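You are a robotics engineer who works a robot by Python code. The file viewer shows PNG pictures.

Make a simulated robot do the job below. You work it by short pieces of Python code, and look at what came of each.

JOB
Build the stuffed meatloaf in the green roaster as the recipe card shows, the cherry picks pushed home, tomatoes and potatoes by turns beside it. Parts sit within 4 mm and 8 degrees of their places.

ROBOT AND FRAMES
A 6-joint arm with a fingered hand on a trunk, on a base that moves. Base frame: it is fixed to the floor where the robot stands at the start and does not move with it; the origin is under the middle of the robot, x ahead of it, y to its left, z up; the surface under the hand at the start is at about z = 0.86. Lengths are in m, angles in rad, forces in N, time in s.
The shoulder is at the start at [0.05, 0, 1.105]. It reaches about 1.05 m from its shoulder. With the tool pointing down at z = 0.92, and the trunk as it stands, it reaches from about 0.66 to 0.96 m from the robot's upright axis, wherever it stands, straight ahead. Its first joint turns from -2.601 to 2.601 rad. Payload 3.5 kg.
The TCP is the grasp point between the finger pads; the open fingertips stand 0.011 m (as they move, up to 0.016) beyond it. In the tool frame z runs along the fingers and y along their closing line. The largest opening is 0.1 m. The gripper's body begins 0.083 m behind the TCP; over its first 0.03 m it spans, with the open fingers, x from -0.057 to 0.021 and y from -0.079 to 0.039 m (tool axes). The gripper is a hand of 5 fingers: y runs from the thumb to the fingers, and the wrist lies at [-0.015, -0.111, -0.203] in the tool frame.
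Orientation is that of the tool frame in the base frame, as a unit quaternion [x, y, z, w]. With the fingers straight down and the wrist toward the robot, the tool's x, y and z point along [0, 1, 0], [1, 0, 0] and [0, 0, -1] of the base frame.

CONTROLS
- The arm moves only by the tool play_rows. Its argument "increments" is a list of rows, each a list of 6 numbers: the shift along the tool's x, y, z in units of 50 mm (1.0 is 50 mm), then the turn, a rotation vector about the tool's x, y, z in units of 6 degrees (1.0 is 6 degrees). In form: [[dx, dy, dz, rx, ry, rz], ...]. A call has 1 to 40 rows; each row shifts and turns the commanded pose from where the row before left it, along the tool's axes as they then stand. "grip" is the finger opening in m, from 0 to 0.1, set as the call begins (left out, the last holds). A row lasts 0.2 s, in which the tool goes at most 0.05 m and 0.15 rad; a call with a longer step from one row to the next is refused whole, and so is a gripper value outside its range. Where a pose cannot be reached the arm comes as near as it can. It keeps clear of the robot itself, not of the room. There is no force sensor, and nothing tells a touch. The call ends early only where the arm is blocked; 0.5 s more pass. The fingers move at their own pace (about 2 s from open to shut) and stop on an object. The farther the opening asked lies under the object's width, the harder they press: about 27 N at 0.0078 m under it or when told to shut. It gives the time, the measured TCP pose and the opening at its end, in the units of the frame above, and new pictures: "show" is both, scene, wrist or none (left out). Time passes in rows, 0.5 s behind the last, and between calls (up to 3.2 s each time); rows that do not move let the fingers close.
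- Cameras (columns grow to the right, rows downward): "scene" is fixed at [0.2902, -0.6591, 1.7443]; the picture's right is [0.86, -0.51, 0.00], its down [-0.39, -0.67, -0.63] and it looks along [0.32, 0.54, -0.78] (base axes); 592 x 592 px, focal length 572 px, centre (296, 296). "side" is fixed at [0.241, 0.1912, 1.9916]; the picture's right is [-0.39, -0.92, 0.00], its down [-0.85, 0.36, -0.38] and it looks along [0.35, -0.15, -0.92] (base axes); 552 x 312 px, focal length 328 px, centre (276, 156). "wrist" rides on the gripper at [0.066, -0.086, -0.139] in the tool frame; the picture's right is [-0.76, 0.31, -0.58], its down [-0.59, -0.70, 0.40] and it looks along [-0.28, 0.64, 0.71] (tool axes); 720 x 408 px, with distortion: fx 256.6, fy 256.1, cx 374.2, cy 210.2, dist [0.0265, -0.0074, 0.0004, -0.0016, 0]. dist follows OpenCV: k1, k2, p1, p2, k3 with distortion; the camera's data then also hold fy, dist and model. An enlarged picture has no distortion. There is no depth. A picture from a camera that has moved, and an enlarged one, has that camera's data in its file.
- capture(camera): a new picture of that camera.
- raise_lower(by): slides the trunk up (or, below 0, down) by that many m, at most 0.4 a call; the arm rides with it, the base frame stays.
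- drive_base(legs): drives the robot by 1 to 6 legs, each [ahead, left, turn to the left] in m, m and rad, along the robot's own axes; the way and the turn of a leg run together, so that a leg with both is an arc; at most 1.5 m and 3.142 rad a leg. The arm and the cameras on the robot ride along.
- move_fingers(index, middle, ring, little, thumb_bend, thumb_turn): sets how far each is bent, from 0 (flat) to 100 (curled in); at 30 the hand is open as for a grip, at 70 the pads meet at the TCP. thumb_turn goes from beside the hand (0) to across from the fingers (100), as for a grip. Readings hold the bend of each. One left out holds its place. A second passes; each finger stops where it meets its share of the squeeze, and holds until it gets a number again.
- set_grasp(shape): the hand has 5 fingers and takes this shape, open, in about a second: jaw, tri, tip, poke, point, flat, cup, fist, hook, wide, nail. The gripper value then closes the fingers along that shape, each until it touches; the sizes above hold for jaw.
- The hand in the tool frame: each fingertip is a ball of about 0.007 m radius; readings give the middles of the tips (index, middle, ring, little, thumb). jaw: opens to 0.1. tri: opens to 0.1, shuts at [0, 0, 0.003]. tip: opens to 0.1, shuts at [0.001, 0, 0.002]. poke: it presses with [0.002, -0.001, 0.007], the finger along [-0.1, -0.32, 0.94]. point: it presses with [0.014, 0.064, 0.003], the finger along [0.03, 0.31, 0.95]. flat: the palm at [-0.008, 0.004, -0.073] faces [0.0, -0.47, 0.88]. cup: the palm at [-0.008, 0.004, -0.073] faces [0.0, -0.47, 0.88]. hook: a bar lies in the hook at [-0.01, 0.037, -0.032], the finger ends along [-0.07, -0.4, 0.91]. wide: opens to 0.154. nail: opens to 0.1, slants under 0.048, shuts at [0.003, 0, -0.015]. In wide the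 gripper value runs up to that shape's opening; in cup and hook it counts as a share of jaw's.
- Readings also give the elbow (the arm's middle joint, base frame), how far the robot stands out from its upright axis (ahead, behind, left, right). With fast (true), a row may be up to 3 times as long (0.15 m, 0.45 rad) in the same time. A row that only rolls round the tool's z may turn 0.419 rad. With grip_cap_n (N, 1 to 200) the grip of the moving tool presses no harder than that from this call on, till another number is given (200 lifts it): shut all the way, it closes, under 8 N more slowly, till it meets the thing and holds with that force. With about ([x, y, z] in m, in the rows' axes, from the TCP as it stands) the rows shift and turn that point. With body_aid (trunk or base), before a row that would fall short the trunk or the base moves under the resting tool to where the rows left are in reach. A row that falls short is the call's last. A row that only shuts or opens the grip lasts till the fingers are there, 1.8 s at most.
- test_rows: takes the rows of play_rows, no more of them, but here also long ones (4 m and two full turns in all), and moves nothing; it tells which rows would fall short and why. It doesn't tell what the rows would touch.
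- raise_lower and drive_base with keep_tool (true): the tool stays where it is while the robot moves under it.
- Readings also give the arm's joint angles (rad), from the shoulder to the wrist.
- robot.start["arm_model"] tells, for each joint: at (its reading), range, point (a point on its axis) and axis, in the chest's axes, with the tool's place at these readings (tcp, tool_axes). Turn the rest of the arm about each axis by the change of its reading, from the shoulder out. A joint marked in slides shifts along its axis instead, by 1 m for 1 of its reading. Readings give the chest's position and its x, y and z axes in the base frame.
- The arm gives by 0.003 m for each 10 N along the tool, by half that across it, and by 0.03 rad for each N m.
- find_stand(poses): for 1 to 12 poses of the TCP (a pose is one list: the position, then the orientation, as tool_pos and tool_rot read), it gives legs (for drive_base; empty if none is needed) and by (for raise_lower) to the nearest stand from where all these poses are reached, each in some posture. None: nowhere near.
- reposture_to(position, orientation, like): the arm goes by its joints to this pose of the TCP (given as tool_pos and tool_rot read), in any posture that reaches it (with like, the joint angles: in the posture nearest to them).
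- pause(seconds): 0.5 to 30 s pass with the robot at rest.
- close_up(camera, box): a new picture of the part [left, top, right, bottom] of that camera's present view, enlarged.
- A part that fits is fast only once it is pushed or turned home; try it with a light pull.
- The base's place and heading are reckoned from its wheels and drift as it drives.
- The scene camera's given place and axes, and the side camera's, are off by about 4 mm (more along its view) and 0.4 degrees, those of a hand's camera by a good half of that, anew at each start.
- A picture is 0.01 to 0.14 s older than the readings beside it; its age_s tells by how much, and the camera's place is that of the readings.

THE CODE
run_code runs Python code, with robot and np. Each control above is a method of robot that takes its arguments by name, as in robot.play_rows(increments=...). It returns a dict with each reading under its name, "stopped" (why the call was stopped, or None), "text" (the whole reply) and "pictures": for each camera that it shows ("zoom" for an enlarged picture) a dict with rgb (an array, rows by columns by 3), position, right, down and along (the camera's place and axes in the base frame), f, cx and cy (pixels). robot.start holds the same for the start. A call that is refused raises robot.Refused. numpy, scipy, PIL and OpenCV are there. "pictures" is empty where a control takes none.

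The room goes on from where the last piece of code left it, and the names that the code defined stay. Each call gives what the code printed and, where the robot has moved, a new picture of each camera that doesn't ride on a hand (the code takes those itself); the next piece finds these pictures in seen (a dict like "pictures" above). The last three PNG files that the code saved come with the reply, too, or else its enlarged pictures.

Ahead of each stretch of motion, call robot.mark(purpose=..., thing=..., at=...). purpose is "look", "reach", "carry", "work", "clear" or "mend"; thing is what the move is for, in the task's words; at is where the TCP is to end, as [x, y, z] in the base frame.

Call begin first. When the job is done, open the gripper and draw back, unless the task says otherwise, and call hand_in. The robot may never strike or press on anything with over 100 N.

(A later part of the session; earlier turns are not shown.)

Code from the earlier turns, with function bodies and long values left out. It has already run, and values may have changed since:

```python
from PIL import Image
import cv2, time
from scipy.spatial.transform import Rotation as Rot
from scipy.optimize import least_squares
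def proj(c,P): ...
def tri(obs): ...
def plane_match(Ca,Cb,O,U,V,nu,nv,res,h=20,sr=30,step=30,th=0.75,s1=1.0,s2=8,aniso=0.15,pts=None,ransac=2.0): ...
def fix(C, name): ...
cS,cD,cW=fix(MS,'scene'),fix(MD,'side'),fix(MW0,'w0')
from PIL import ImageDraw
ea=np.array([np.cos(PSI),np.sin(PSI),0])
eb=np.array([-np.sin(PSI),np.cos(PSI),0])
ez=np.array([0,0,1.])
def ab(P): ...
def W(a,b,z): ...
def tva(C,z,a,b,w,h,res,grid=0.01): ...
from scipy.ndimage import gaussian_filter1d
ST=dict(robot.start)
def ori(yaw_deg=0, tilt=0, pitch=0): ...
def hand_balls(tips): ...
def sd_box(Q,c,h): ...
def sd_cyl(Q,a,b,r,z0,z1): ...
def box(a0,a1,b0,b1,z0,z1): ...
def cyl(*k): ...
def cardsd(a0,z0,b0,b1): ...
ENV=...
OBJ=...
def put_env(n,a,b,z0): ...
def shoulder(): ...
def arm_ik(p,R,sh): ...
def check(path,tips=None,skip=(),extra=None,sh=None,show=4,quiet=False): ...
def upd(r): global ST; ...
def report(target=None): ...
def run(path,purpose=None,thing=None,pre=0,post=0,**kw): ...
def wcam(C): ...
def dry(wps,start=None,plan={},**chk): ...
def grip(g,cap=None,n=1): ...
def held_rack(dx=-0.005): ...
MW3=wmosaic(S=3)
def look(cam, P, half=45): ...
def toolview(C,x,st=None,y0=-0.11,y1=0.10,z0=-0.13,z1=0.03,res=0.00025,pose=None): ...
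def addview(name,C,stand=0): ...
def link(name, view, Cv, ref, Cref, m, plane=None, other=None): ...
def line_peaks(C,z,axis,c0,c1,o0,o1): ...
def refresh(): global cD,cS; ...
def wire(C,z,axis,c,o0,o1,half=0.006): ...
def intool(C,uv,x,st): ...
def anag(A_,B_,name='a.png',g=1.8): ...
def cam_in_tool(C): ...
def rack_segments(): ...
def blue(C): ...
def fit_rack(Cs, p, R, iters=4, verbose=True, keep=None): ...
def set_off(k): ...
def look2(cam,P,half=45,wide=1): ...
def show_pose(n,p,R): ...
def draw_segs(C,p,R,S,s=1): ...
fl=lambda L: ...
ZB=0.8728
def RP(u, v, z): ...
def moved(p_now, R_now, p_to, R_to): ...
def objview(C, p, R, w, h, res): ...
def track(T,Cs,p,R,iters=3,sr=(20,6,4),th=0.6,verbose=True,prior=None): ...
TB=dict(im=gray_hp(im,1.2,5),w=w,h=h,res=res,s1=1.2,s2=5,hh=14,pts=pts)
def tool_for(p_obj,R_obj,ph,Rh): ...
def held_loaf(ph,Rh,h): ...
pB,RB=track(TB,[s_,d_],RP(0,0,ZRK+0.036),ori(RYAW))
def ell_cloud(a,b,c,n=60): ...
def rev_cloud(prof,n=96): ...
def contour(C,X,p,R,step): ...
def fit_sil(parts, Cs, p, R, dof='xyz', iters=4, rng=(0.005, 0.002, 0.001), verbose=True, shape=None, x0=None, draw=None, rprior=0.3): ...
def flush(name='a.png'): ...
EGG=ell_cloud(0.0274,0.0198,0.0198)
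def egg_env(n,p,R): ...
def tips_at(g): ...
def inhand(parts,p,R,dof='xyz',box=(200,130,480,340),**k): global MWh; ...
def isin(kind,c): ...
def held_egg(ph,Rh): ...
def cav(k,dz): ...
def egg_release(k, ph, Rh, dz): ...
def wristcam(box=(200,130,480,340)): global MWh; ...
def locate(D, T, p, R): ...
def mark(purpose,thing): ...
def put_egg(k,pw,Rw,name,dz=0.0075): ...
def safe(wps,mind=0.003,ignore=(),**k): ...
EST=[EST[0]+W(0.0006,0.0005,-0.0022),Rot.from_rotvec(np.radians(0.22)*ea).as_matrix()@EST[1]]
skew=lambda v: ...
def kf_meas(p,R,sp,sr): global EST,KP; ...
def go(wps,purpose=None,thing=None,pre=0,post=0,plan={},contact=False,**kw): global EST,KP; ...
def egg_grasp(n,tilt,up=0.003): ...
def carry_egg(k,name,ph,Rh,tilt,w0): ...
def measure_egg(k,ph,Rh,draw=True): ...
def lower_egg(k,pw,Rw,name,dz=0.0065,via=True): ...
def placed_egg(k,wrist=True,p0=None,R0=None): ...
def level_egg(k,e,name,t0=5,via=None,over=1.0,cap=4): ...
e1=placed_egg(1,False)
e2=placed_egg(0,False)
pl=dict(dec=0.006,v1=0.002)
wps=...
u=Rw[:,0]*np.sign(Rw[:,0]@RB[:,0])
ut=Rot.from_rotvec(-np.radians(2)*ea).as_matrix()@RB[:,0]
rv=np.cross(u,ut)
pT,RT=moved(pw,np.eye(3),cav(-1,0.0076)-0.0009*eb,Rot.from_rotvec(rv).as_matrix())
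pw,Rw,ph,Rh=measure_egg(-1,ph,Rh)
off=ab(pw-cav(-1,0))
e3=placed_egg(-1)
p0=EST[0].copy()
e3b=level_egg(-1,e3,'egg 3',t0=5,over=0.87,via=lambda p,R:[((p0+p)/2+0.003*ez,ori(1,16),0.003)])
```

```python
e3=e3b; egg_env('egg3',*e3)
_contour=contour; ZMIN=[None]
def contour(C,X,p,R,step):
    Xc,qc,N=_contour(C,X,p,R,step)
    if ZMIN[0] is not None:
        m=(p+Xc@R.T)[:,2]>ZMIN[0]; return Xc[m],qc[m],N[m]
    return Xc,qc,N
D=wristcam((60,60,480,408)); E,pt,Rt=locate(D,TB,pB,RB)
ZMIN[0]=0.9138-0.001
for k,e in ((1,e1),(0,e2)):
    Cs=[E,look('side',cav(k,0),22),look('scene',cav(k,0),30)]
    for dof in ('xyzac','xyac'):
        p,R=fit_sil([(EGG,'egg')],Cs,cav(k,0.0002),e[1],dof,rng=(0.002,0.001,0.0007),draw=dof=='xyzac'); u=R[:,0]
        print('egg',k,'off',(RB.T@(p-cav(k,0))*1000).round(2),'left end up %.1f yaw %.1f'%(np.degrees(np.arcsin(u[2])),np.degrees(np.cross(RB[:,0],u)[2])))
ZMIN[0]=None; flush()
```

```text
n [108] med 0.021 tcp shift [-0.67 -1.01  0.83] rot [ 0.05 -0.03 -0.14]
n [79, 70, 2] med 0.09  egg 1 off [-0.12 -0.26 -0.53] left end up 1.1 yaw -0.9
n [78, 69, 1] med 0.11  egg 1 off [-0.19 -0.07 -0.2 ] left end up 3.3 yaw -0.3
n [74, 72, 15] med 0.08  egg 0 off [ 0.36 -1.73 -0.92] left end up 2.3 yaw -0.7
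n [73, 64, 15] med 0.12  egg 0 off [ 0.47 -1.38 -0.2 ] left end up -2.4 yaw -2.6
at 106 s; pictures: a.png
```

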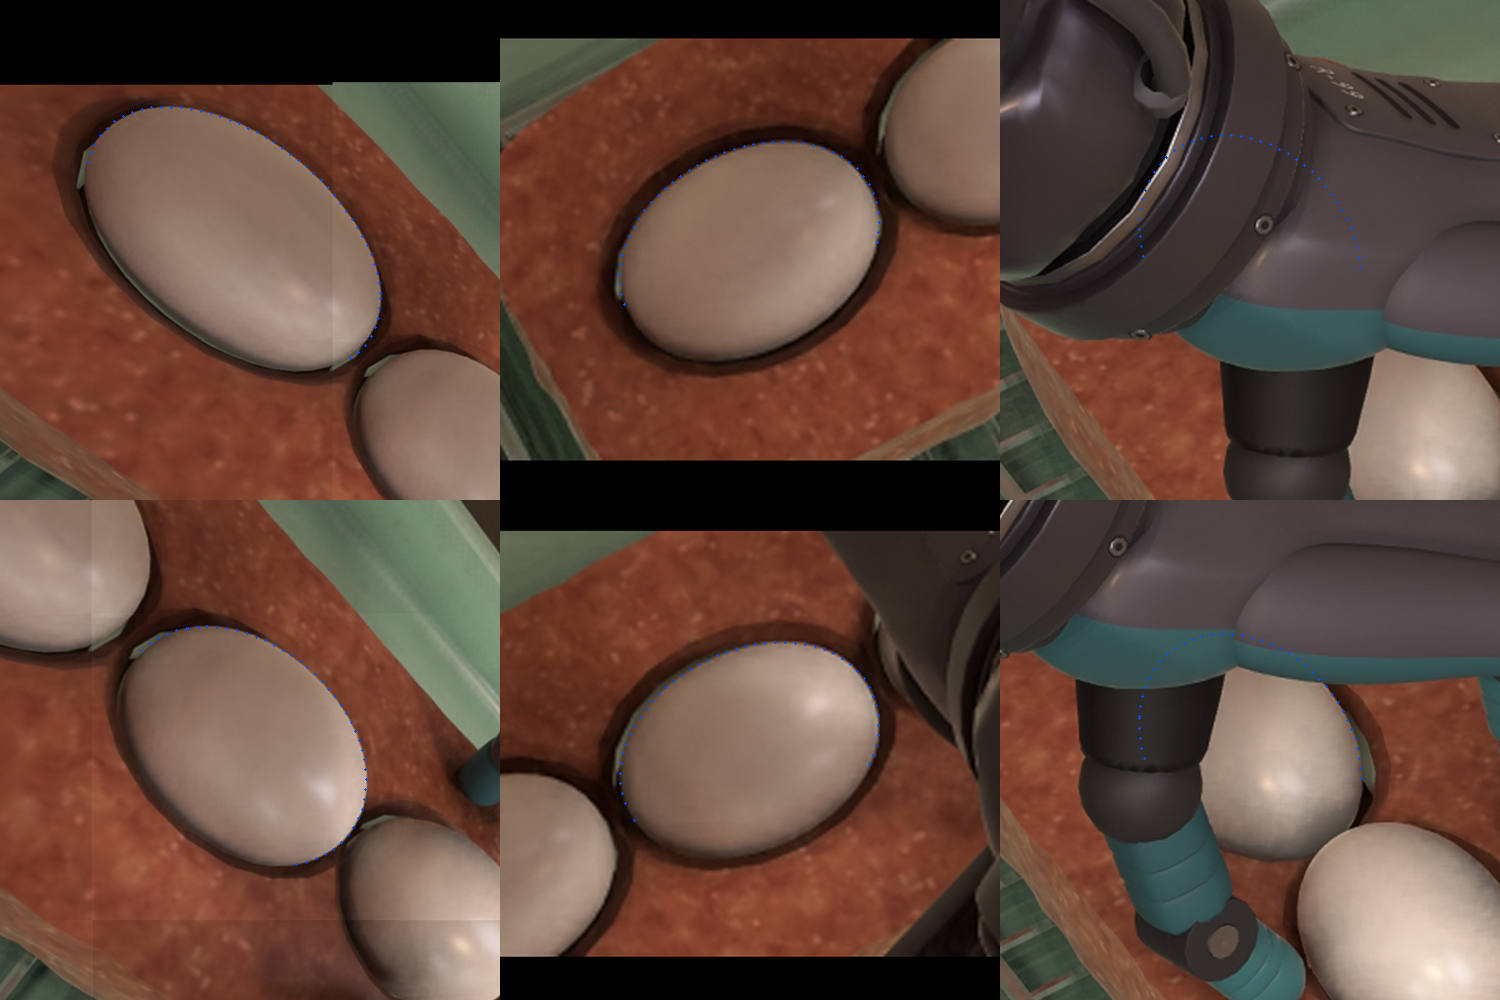

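```python
Ot=W(0.6332+0.02,0.3094+0.086,0.9146)
m=plane_match(cD,cS,Ot,-eb,-ea,860,200,0.0002,h=22,sr=22,pts=[(100,100),(430,100),(760,100)],th=0.5,s1=2,s2=14,ransac=None)
print([(ab(tri([(cD,a_),(cS,b_)])[0])*1000).round(2) for k,a_,b_,s,Pa,Pb in m])
Image.fromarray(np.vstack([tva(c,0.9146,0.6327,0.310,0.16,0.02,0.0001) for c in (cD,cS,fix(MW3,'w3'))])).save('b.png')
a,b=OBJ['top']; print(a,b)
R_t=ori(0.14); pG=W(a+0.002,b+0.004,ZB+0.0140)
wps=[(EST[0]+0.06*ez,ori(0.3,8),0.04),(W(0.59,0.16,0.99),R_t,0.08),(pG+0.085*ez,R_t,0.045),(pG,R_t)]
pl=dict(dec=0.006,v1=0.002)
tw=[[0.0057,0.066,-0.0063],[-0.011,0.067,-0.002],[-0.027,0.067,-0.0065],[-0.043,0.0624,-0.0273],[0,-0.0685,-0.002]]
safe(wps,ignore=('bottom','egg3','top'),plan=pl,show=7,tips=tw)
go(wps,'reach','top half of the meatloaf',plan=pl,grip=0.12,grip_cap_n=200)
ZMIN[0]=0.9138-0.001
for k,e in ((1,e1),(0,e2),(-1,e3)):
    Cs=[look('side',cav(k,0),22),look('scene',cav(k,0),30)]
    for dof in ('xyzac','xyac'):
        p,R=fit_sil([(EGG,'egg')],Cs,cav(k,0.0004),RB,dof,rng=(0.002,0.001,0.0007),draw=dof=='xyzac'); u=R[:,0]
        print('egg',k,'off',(RB.T@(p-cav(k,0))*1000).round(2),'left end up %.1f yaw %.1f'%(np.degrees(np.arcsin(u[2])),np.degrees(np.cross(RB[:,0],u)[2])))
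ZMIN[0]=None; flush()
s2=look2('scene',pB,60,2); d2=look2('side',pB,42,2); pB,RB=track(TB,[s2,d2],pB,RB); show_pose('loaf',pB,RB)
```

```text
[array([633.2 , 375.37, 914.26]), array([633.16, 309.34, 914.35]), array([633.19, 243.32, 914.29])]
0.63271932 0.31010964
rows 17 reach 0.505..0.789 j5 1.22 | top-thumb 2.1@17; boardL-thumb 7.5@17; bottom-thumb 14.4@0; counter-thumb 20.3@17; card-ring 37.3@9; egg3-thumb 38.0@0; rack-thumb 40.7@0
t 109.6 tcp [635.8 313.9 887. ] grip 0.1209 err mm [ 1.1 -0.2  0.2] deg [-0.01 -0.16 -0.04] stopped None chest z 1.1051
n [53, 64] med 0.13  egg 1 off [-0.77 -0.01  0.53] left end up 13.2 yaw 3.5
n [54, 65] med 0.08  egg 1 off [ 0.07 -0.28 -0.4 ] left end up 0.3 yaw 0.0
n [66, 64] med 0.06  egg 0 off [ 0.2  -1.5  -0.22] left end up 2.4 yaw -1.2
n [67, 65] med 0.05  egg 0 off [ 0.24 -1.54 -0.4 ] left end up 1.3 yaw -1.4
n [59, 63] med 0.06  egg -1 off [ 0.63 -1.12  0.44] left end up 2.6 yaw 3.1
n [62, 65] med 0.09  egg -1 off [ 1.07 -1.38 -0.4 ] left end up -5.3 yaw 1.2
n [216, 216] med 0.018 loaf [540.47 -24.96 913.69] rot about a,b,z [ 0.01 -0.01  0.42]
at 110 s; pictures: scene, side, b.png, a.png
```

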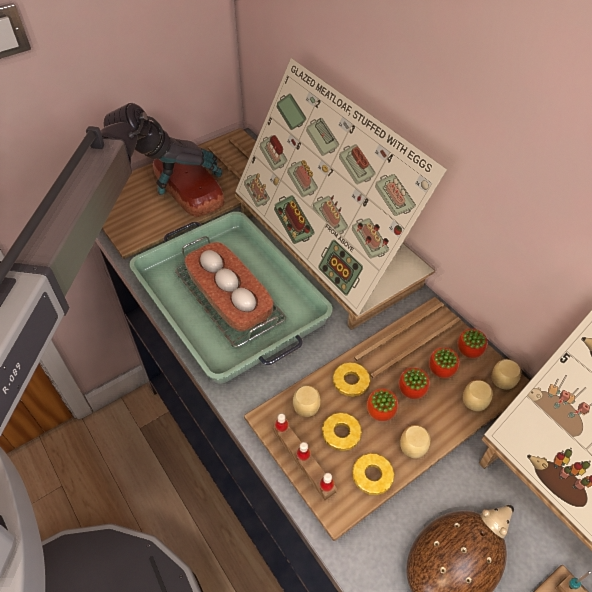

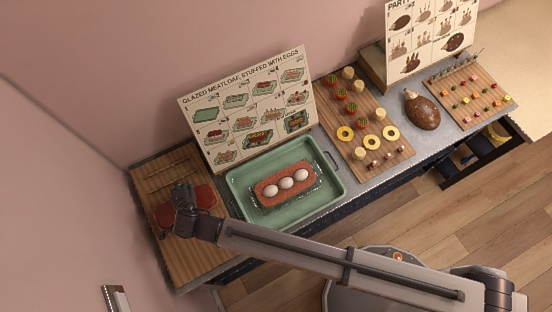

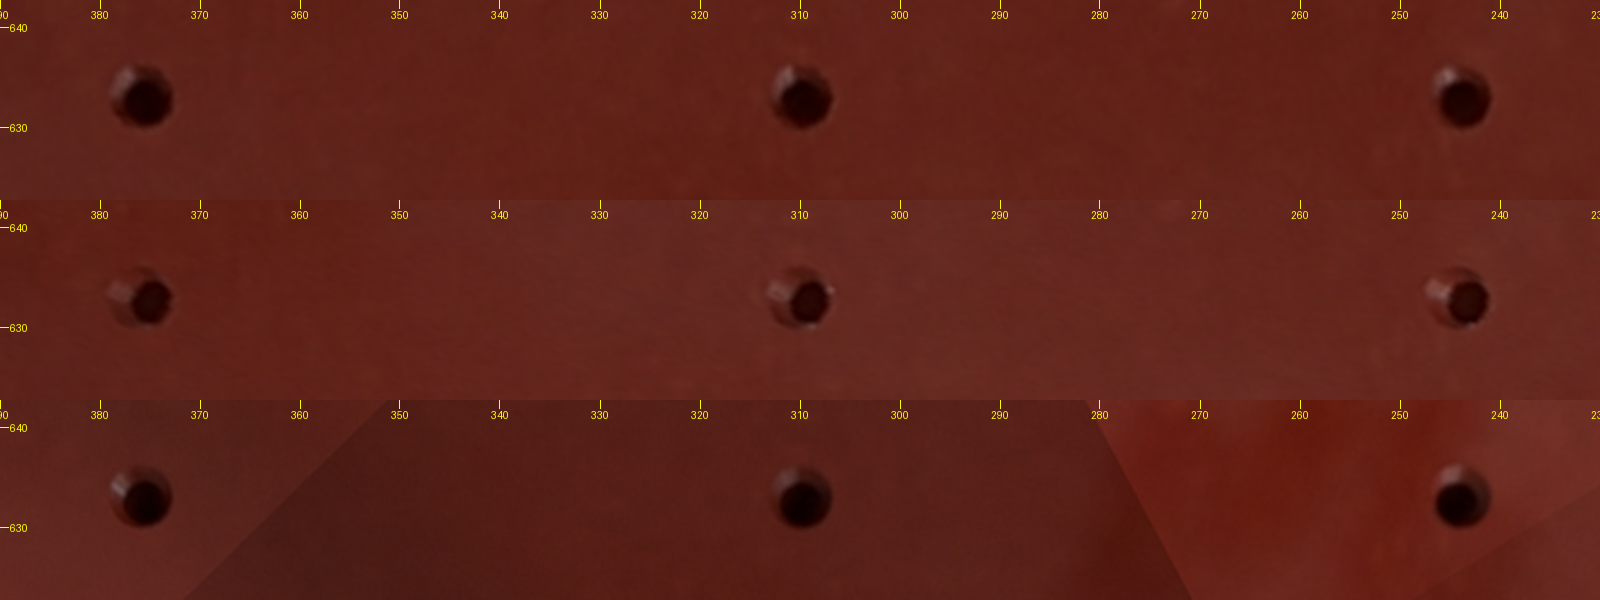

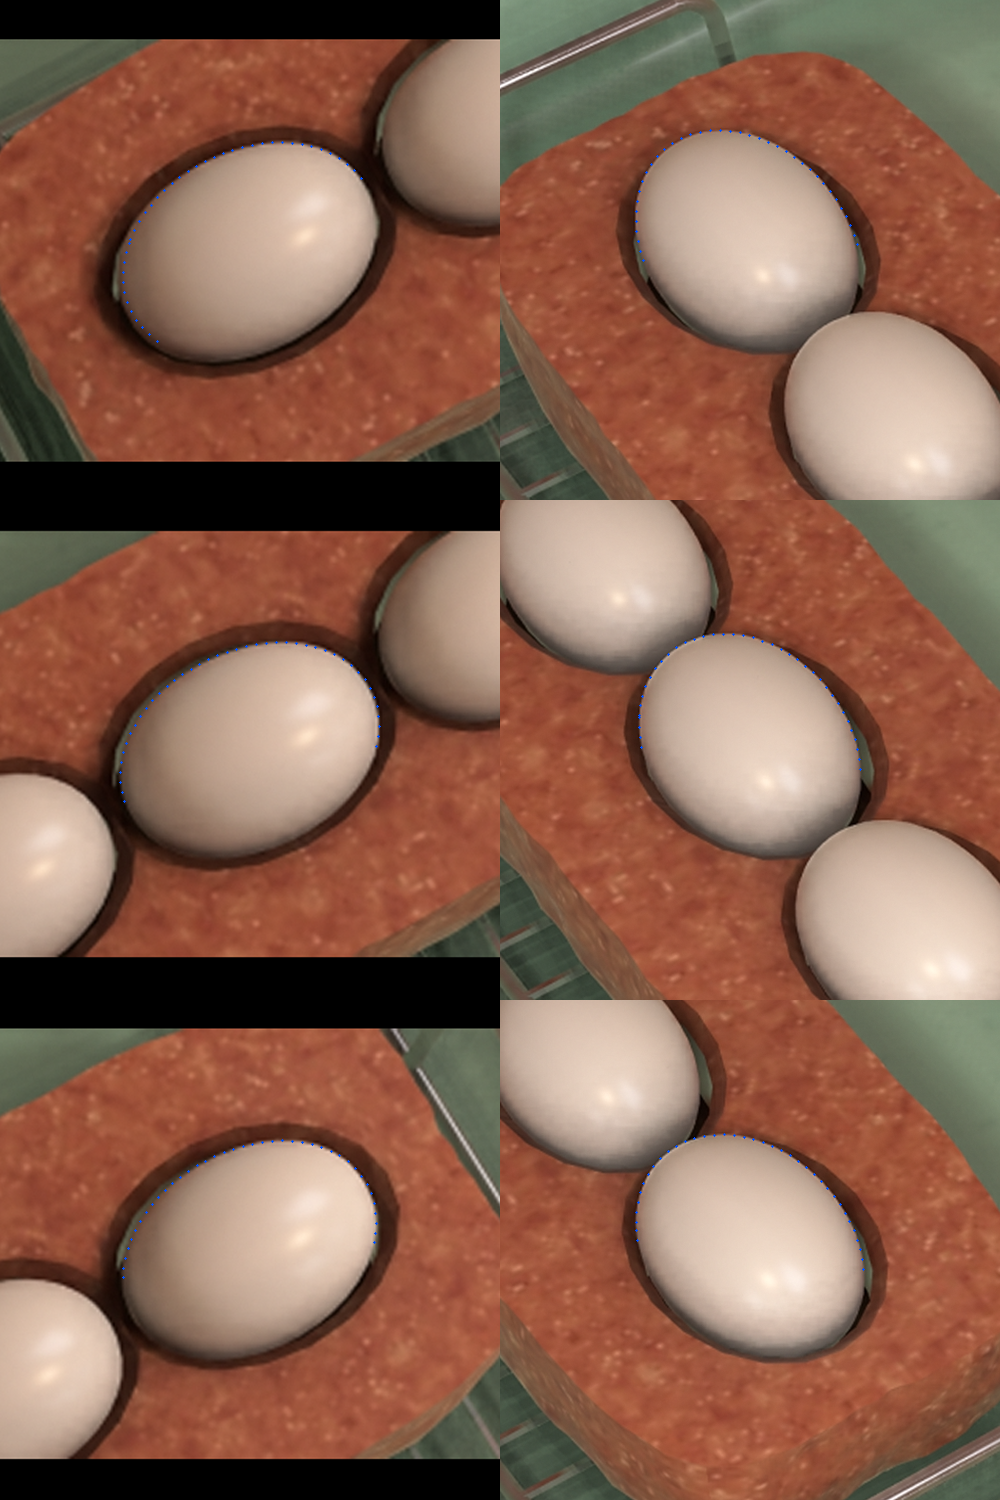

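```python
grip(0.080)
Da=wristcam((90,50,560,408)); Ma=MWh; ESTa=[EST[0].copy(),EST[1].copy()]
sa=look('scene',W(0.633,0.31,0.90),50)
ENV.pop('top')
go([(EST[0]+0.018*ez,EST[1])],'carry','top half of the meatloaf',plan=dict(vmax=0.008,v0=0.002,acc=0.002,v1=0.006)); print(ST['fingertips'])
Db=wristcam((90,50,560,408)); Mb=MWh; anag(Ma,Mb,'a.png',1.8)
Image.fromarray(np.hstack([sa['rgb'],look('scene',W(0.633,0.31,0.90),50)['rgb']])).resize((1600,800),Image.BICUBIC).save('b.png')
```

```text
t 111.1 tcp [634.3 314.9 887.9] grip 0.0951 err mm [-0.9  0.8  1. ] deg [-0.15  0.34  0.15] stopped None chest z 1.1051
  tips [[6.2, 50.5, 1.3], [-11.2, 48.5, 4.5], [-27.1, 50.4, 0.9], [-43.2, 46.7, -17.8], [-0.7, -55.9, 3.6]] [35.0, 36.0, 36.0, 38.0, 32.0, 98.0]
t 112.4 tcp [636.8 313.  905.3] grip 0.0953 err mm [ 1.6 -1.   0.4] deg [-0.01 -0.15 -0.02] stopped None chest z 1.105
[[0.0062, 0.0505, 0.0013], [-0.0112, 0.0485, 0.0045], [-0.0282, 0.049, 0.001], [-0.0436, 0.0522, -0.02], [-0.0007, -0.0559, 0.0036]]
at 112 s; pictures: scene, side, a.png, b.png
```

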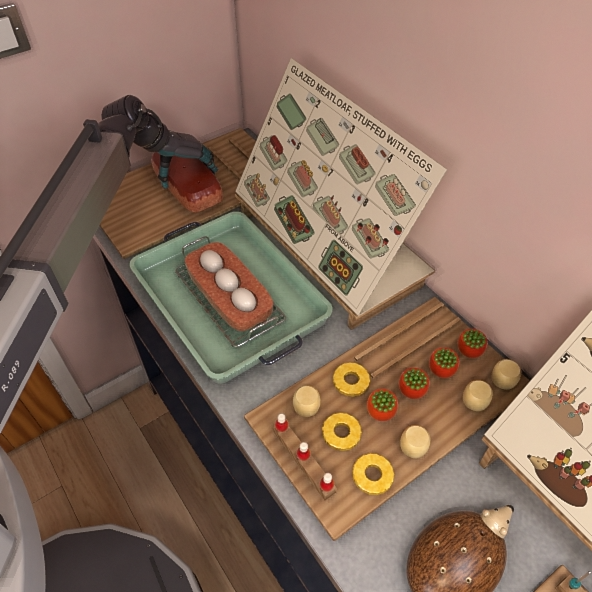

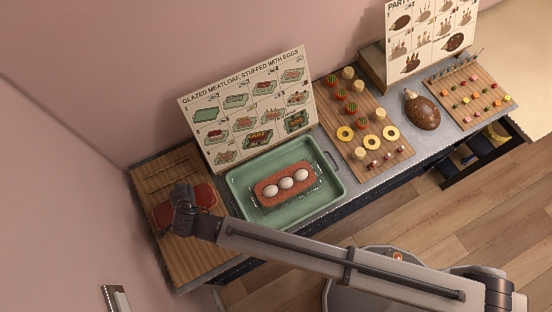

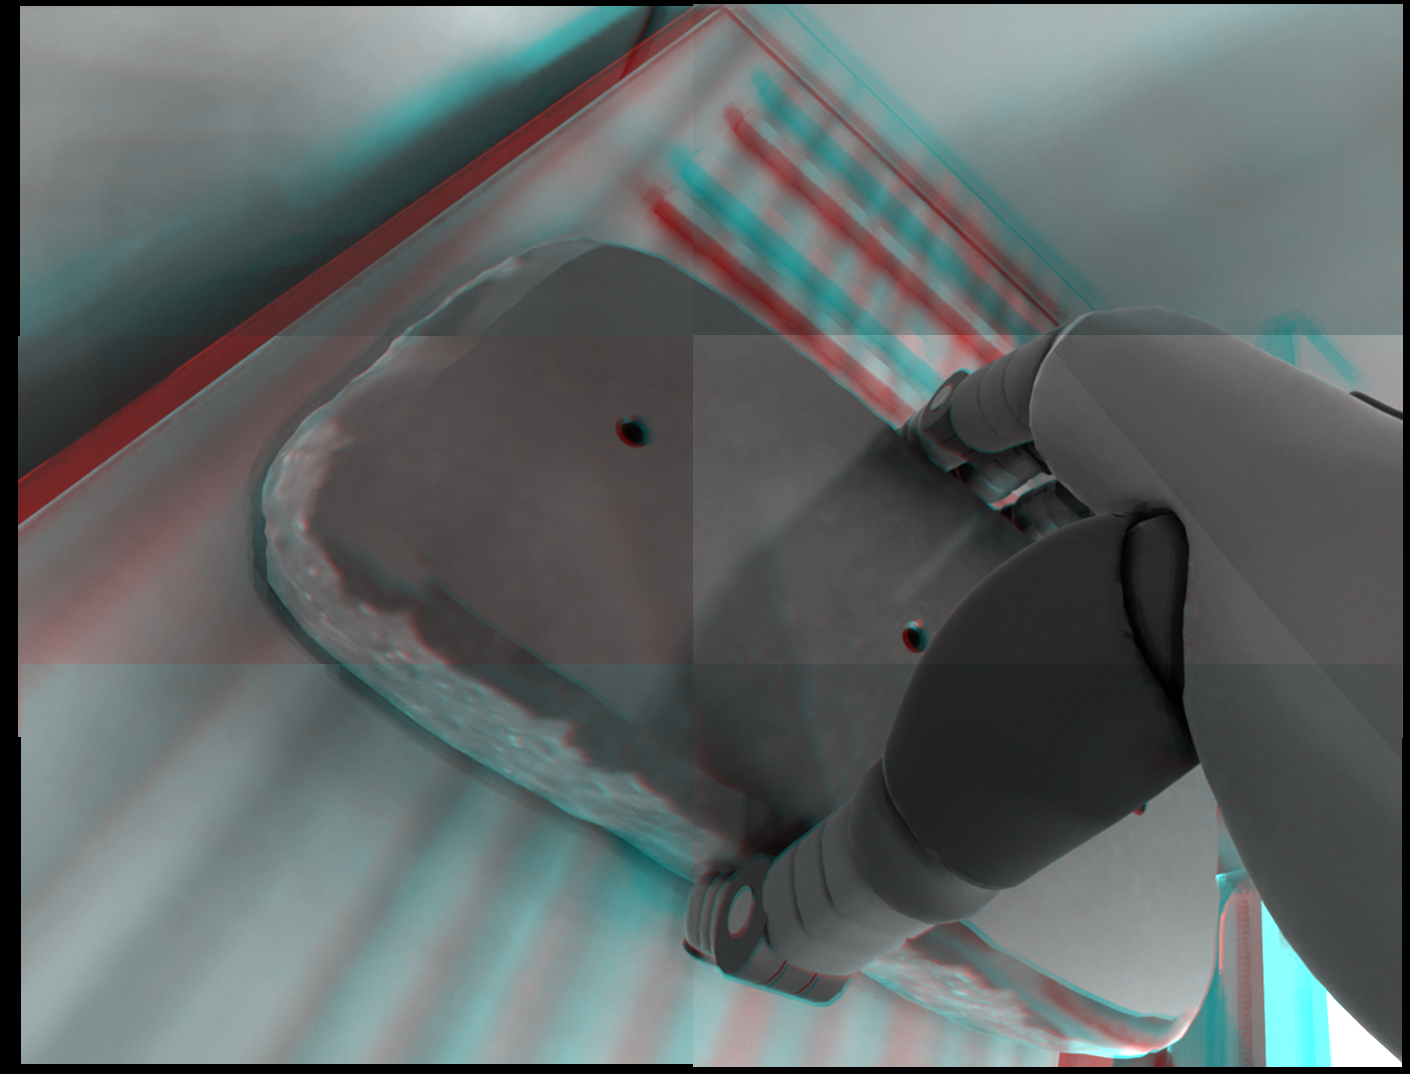

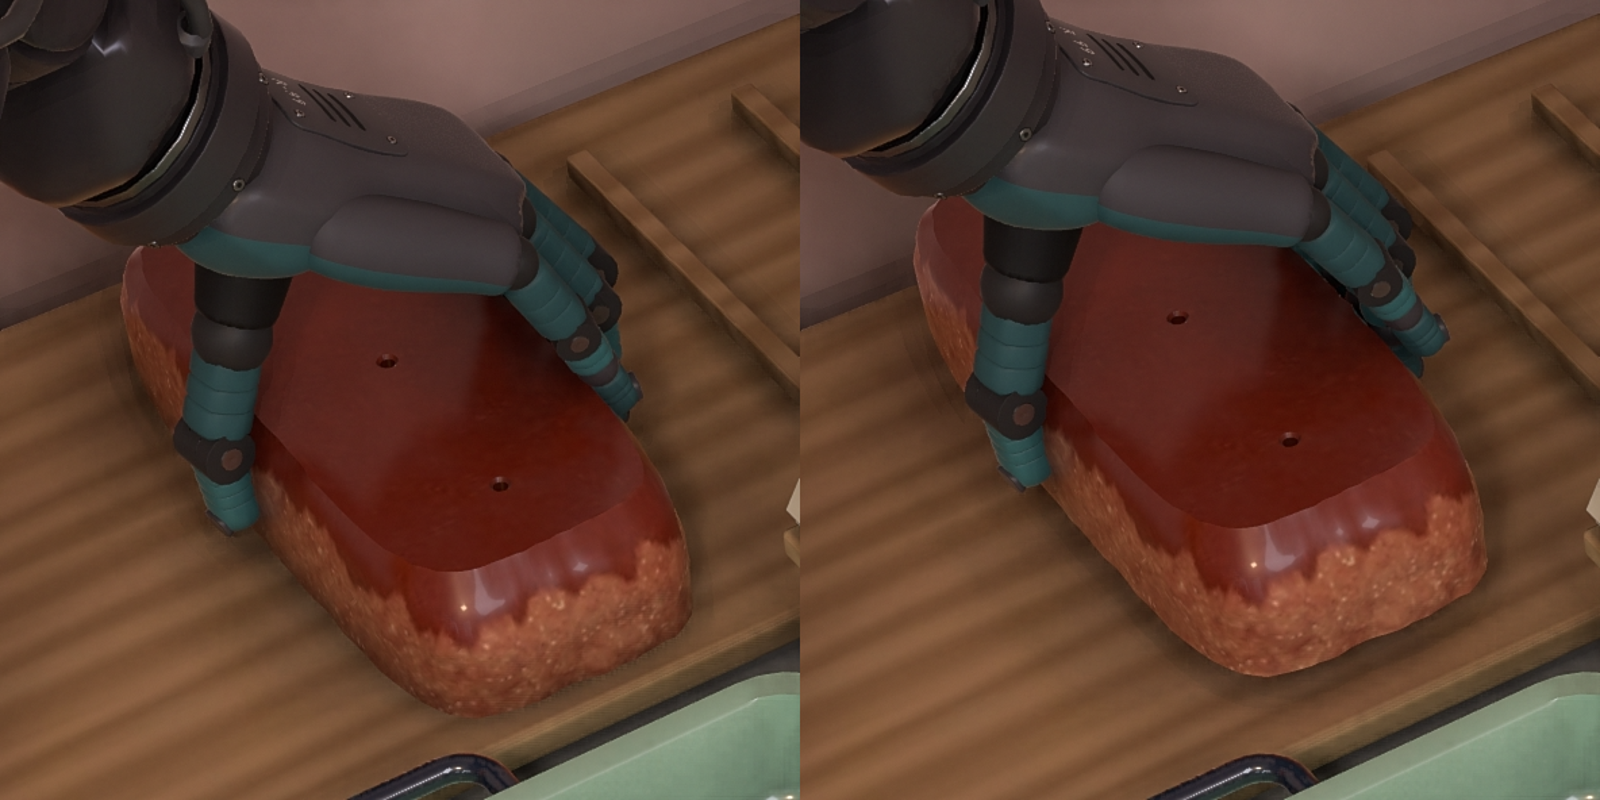

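```python
pT0,RT0=W(0.633,0.3098,0.9147),ori(0.0)
def edge_search(C,P,Nw,Tw,rng,sm=0.00015,half=0.0012,nt=5):
    ss=np.arange(-rng-0.0008,rng+0.00081,0.00005); im=np.asarray(C['rgb']).astype(np.float32); pr=0
    for e in np.linspace(-half,half,nt):
        G=P[:,None,:]+Nw[:,None,:]*ss[None,:,None]+Tw[:,None,:]*e
        q=(proj(C,G.reshape(-1,3))-0.5).astype(np.float32).reshape(len(P),len(ss),2)
        pr=pr+cv2.remap(im,q[...,0],q[...,1],cv2.INTER_LINEAR)/nt
    return ss,pr
th=np.linspace(0,2*np.pi,2000,endpoint=False); n_=4.6
XY=np.c_[0.0938*np.sign(np.cos(th))*np.abs(np.cos(th))**(2/n_),0.0420*np.sign(np.sin(th))*np.abs(np.sin(th))**(2/n_)]
def resample(XY,n):
    Z=np.vstack([XY,XY[:1]]); s=np.r_[0,np.cumsum(np.linalg.norm(np.diff(Z,axis=0),axis=1))]; t=np.linspace(0,s[-1],n,endpoint=False)
    return np.c_[np.interp(t,s,Z[:,0]),np.interp(t,s,Z[:,1])]
def normals(XY):
    T=np.roll(XY,-1,0)-np.roll(XY,1,0); T/=np.linalg.norm(T,axis=1)[:,None]; N=np.c_[T[:,1],-T[:,0]]; return N*np.sign(((XY-XY.mean(0))*N).sum(1))[:,None],T
XY=resample(XY,200); N2,T2=normals(XY); to3=lambda A_:np.c_[A_,np.zeros(len(A_))]
offs=[]
for C in (cD,cS,fix(MW3,'w3')):
    ss,pr=edge_search(C,pT0+to3(XY)@RT0.T,to3(N2)@RT0.T,to3(T2)@RT0.T,0.003)
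    g=np.linalg.norm(gaussian_filter1d(pr,4,axis=1,order=1),axis=2)*(np.abs(ss)<0.003); pk=(g>=np.roll(g,1,1))&(g>=np.roll(g,-1,1))&(g>np.maximum(0.2,0.3*g.max(1,keepdims=True)))
    o=np.where(pk.any(1),ss[pk.argmax(1)],np.nan); offs.append(o)
offs=np.array(offs); o=np.nanmedian(offs,0); o[np.isnan(o)]=0
from scipy.ndimage import median_filter
o=gaussian_filter1d(median_filter(o,7,mode='wrap'),1.5,mode='wrap'); OUT=XY+N2*o[:,None]; N2,T2=normals(OUT)
cth=np.linspace(0,2*np.pi,16,endpoint=False); circ=np.c_[np.cos(cth),np.sin(cth)]
HX=np.vstack([circ*0.00312+[k*0.066,0] for k in(-1,0,1)]); HN=np.vstack([circ]*3); HT=np.c_[-HN[:,1],HN[:,0]]
def draw_top(C,p,R,s=1):
    I=Image.fromarray(np.asarray(C['rgb'])); I=I.resize((int(I.width*s),int(I.height*s)),Image.BICUBIC); d=ImageDraw.Draw(I)
    for q in proj(C,p+to3(np.vstack([OUT,HX]))@R.T)*s: d.point(tuple(q),fill=(0,255,255)); d.point((q[0]+1,q[1]),fill=(0,255,255))
    return I
I=Image.fromarray(np.vstack([objview(C,pT0,RT0,0.22,0.11,0.0002) for C in (cD,fix(MW3,'w3'))])); d=ImageDraw.Draw(I)
for k in (0,550):
    for x,y in np.vstack([OUT,HX]): d.point(((0.11-x)/0.0002,(0.055-y)/0.0002+k),fill=(0,255,255))
I.save('a.png')
def holes_in(C,p,R,rng=0.008,ks=(-1,0,1)):
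    # finds the dark bore of each hole; the bore's mouth lies 1 mm under the face
    out={}
    for k in ks:
        c=p+R@np.array([k*0.066,0,0.001]); res=0.0001; w=2*rng+0.012
        im=objview(C,c,R,w,w,res).astype(np.float32); g=im[...,0]; n=g.shape[0]; yy,xx=np.mgrid[-55:56,-55:56]; r=np.hypot(xx,yy)
        Tm=np.where(r<20.5,0.0,np.where(r<31,0.8,1.0)).astype(np.float32)
        S=cv2.matchTemplate(g,Tm,cv2.TM_CCOEFF_NORMED); _,m,_,(i,j)=cv2.minMaxLoc(S); patch=im[j:j+111,i:i+111]; ringc=patch[r>40].mean(0)
        if m>0.7 and ringc[0]>1.5*ringc[1] and ringc[0]>45:
            gg=patch[...,0]; lo=np.percentile(gg[r<15],50); hi=np.percentile(gg[(r>22)&(r<30)],50); wt=np.clip(((lo+hi)/2-gg)/(hi-lo)*4+0.5,0,1)*(r<26)
            u=i+55+(wt*xx).sum()/wt.sum()+0.5; v=j+55+(wt*yy).sum()/wt.sum()+0.5
            out[k]=c+R@np.array([w/2-u*res,w/2-v*res,0])
    return out
def fit_top(Cs,p,R,dof='xyzabc',iters=3,verbose=True,hr=0.008):
    idx=['xyzabc'.index(c) for c in dof]
    for it in range(iters+1):
        H=[(k,Q,C['position']) for C in Cs for k,Q in holes_in(C,p,R,hr if it==0 else 0.002).items()]; Eo=[]; cnt=[]
        if it>0:
            for C in Cs:
                P=p+to3(OUT)@R.T; Nw=to3(N2)@R.T; Tw=to3(T2)@R.T; rg=0.002 if it==1 else 0.001
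                ss,pr=edge_search(C,P,Nw,Tw,rg); g=np.linalg.norm(gaussian_filter1d(pr,4,axis=1,order=1),axis=2)*(np.abs(ss)<rg)
                pk=(g>=np.roll(g,1,1))&(g>=np.roll(g,-1,1))&(g>np.maximum(0.25,0.35*g.max(1,keepdims=True)))&(np.abs(ss)<rg-0.0001)
                j=pk.argmax(1); ins=pr[:,0]; good=pk.any(1)&(ins[:,0]>1.5*ins[:,1])&(ins[:,0]>45); cnt.append(int(good.sum()))
                Q=P+Nw*ss[j][:,None]; n=np.cross(Tw,Q-C['position']); n/=np.linalg.norm(n,axis=1)[:,None]; Eo.append((to3(OUT)[good],Q[good],n[good]))
        def pose(x):
            d=np.zeros(6); d[idx]=x; return p+W(*d[:3]),Rot.from_rotvec(W(*d[3:])).as_matrix()@R,d
        def f(x):
            pp,RR,d=pose(x); r=[d[3:]*(30 if it==0 else 1)*np.array([1,1,0.01]),d[:3]*np.array([1,1,100 if it==0 else 1])]
            for k,Q,O in H: D_=(Q-O)/np.linalg.norm(Q-O); r+=[np.cross(pp+RR@np.array([k*0.066,0,0.001])-O,D_)*1000]*12
            for X,Q,n in Eo: r.append(((pp+X@RR.T-Q)*n).sum(1)*1000)
            return np.concatenate(r)
        s=least_squares(f,np.zeros(len(idx)),loss='cauchy' if it else 'soft_l1',f_scale=0.2,x_scale=[0.001 if i<3 else 0.01 for i in idx]); p,R,_=pose(s.x)
    if verbose: print('holes',len(H),'edges',cnt,'med %.2f'%np.median(np.abs(s.fun)),end=' ')
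    return p,R
show_pose('start',*fit_top([cS,cD],pT0,RT0))
p,R=fit_top([Da],pT0,RT0); show_pose('at grip (wrist)',p,R); ph,Rh=ESTa[1].T@(p-ESTa[0]),ESTa[1].T@R; print((ph*1000).round(2),np.degrees(Rot.from_matrix(Rh).as_rotvec()).round(2))
p,R=fit_top([Db],EST[0]+EST[1]@ph,EST[1]@Rh); show_pose('lifted (wrist)',p,R); ph,Rh=EST[1].T@(p-EST[0]),EST[1].T@R; print((ph*1000).round(2),np.degrees(Rot.from_matrix(Rh).as_rotvec()).round(2))
draw_top(Db,p,R).save('b.png')
```

```text
holes 6 edges [196, 199] med 0.10 start [632.82 309.66 914.98] rot about a,b,z [-0.03  0.14 -0.02]
holes 1 edges [122] med 0.05 at grip (wrist) [630.45 311.17 912.1 ] rot about a,b,z [-0.08 -0.41 -0.32]
[ -2.87  -4.74 -25.2 ] [-0.4  -0.09  0.44]
holes 1 edges [122] med 0.05 lifted (wrist) [630.48 311.37 929.36] rot about a,b,z [-0.54 -0.99 -0.69]
[ -2.41  -5.19 -24.33] [-0.97 -0.55  0.79]
at 112 s; pictures: a.png, b.png
```

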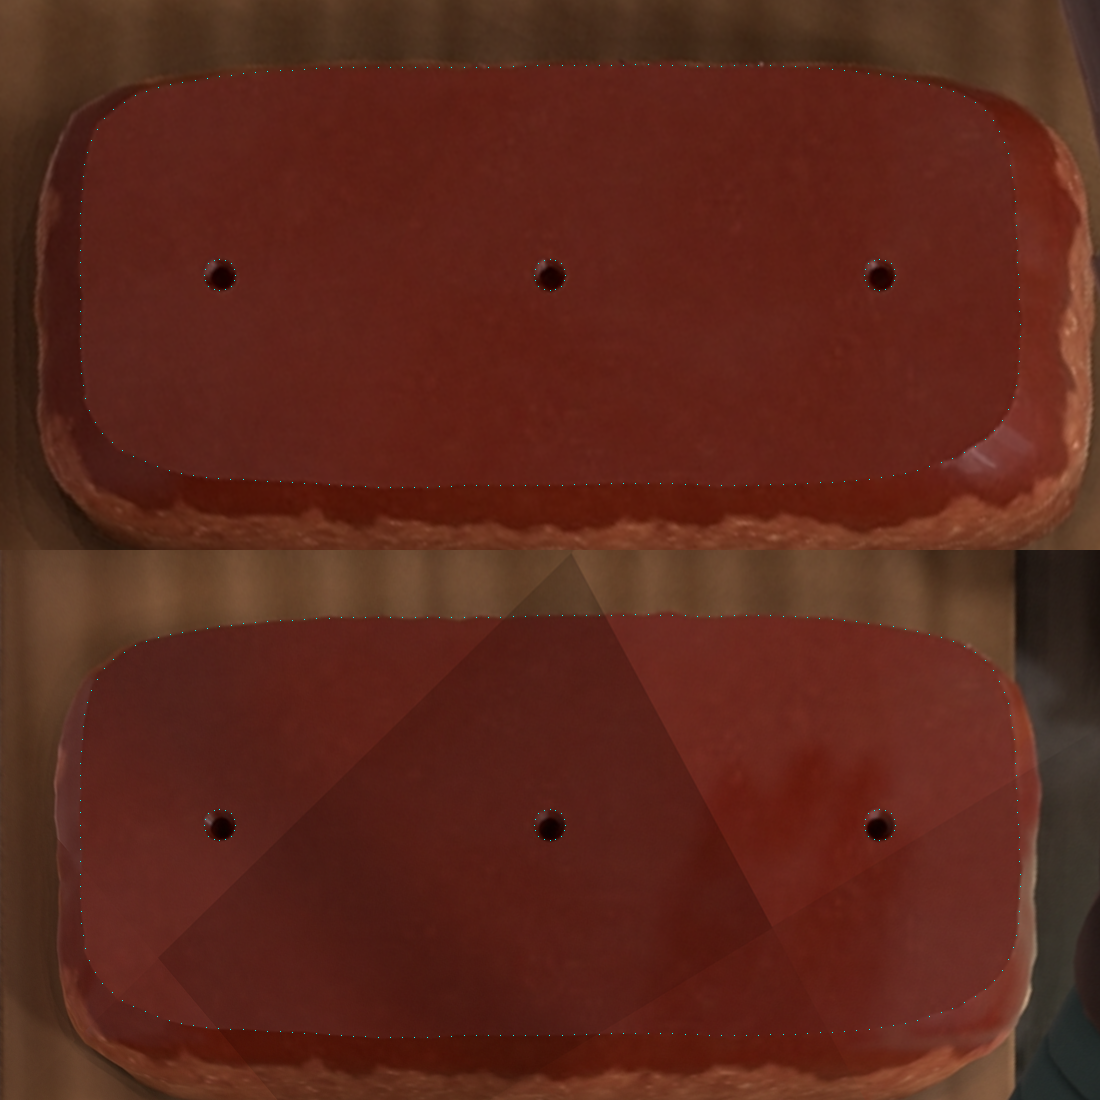

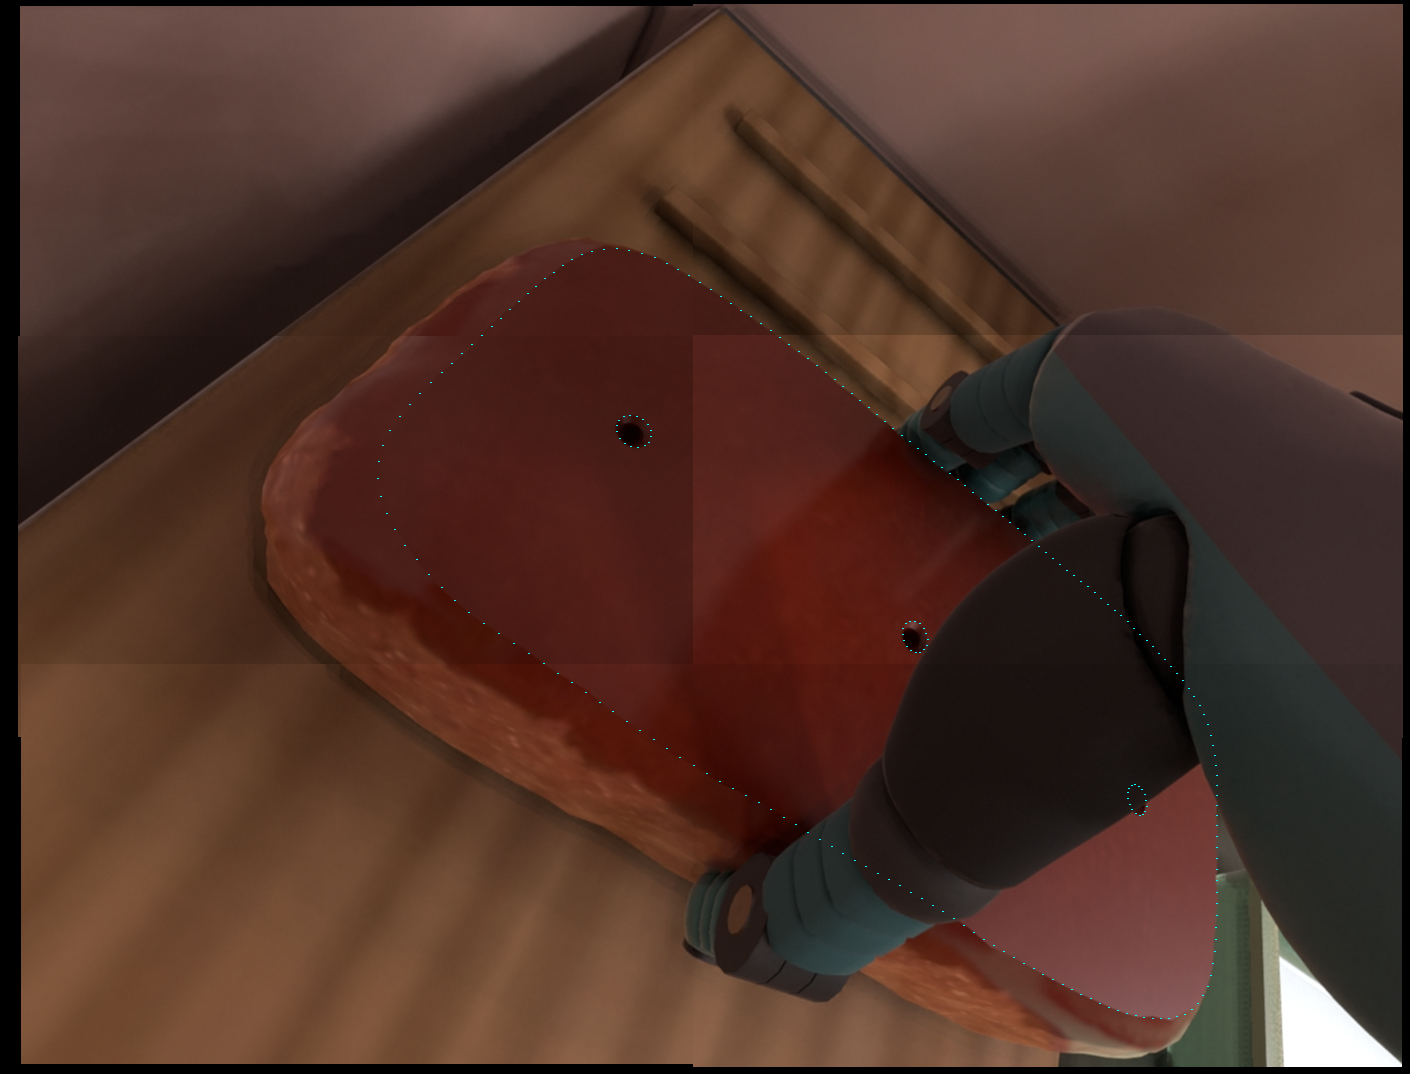

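```python
pTop=pB+0.042*ez-0.0004*ea; RTop=ori(0.4)
pT,RT=tool_for(pTop+0.027*ez,RTop,ph,Rh); show_pose('tcp',pT,RT)
p1=EST[0]-0.012*ea; p1[2]=0.98; p2=pT.copy(); p2[2]=0.985
wps=[(p1,EST[1],0.05),(W(0.565,0.17,0.99),RT,0.08),(p2,RT,0.025),(pT,RT)]
pl=dict(vmax=0.04,v0=0.006,acc=0.008,dec=0.006,v1=0.002)
safe(wps,plan=pl,extra=held_loaf(ph,Rh,0.042),show=6)
go(wps,'carry','top half of the meatloaf',plan=pl); print(ST['fingertips'])
D=wristcam((90,50,560,408))
p,R=fit_top([D],EST[0]+EST[1]@ph,EST[1]@Rh); show_pose('wrist',p,R); ph,Rh=EST[1].T@(p-EST[0]),EST[1].T@R; print((ph*1000).round(2),np.degrees(Rot.from_matrix(Rh).as_rotvec()).round(2))
s_=look2('scene',p,70,2); d_=look2('side',p,42,2)
pw,Rw=fit_top([s_,d_],p,R); show_pose('stereo',pw,Rw)
draw_top(s_,pw,Rw,1.3).save('a.png'); draw_top(d_,pw,Rw,2).save('b.png')
```

```text
tcp [544.8  -22.21 958.3 ] rot about a,b,z [0.55 0.97 1.19]
rows 16 reach 0.515..0.788 j5 1.23 | boardL-held 13.0@0; handleL-held 18.1@16; handleR-held 18.7@16; egg1-held 25.5@16; counter-held 25.8@0; egg3-held 26.8@16
t 116.0 tcp [543.5 -22.1 957.6] grip 0.0946 err mm [-1.3  0.1 -0.7] deg [-0.11 -0.26 -0.28] stopped None chest z 1.1043
[[0.0051, 0.0517, 0.0014], [-0.0113, 0.0475, 0.0044], [-0.0265, 0.0494, 0.0012], [-0.044, 0.0512, -0.0189], [-0.0007, -0.0559, 0.0036]]
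holes 1 edges [106] med 0.06 wrist [539.46 -24.86 981.82] rot about a,b,z [-0.61 -0.15  0.42]
[ -2.35  -5.36 -23.7 ] [-1.1  -1.16  0.76]
holes 3 edges [101, 106] med 0.09 stereo [539.18 -25.07 983.45] rot about a,b,z [-0.69 -0.02  0.18]
at 116 s; pictures: scene, side, a.png, b.png
```

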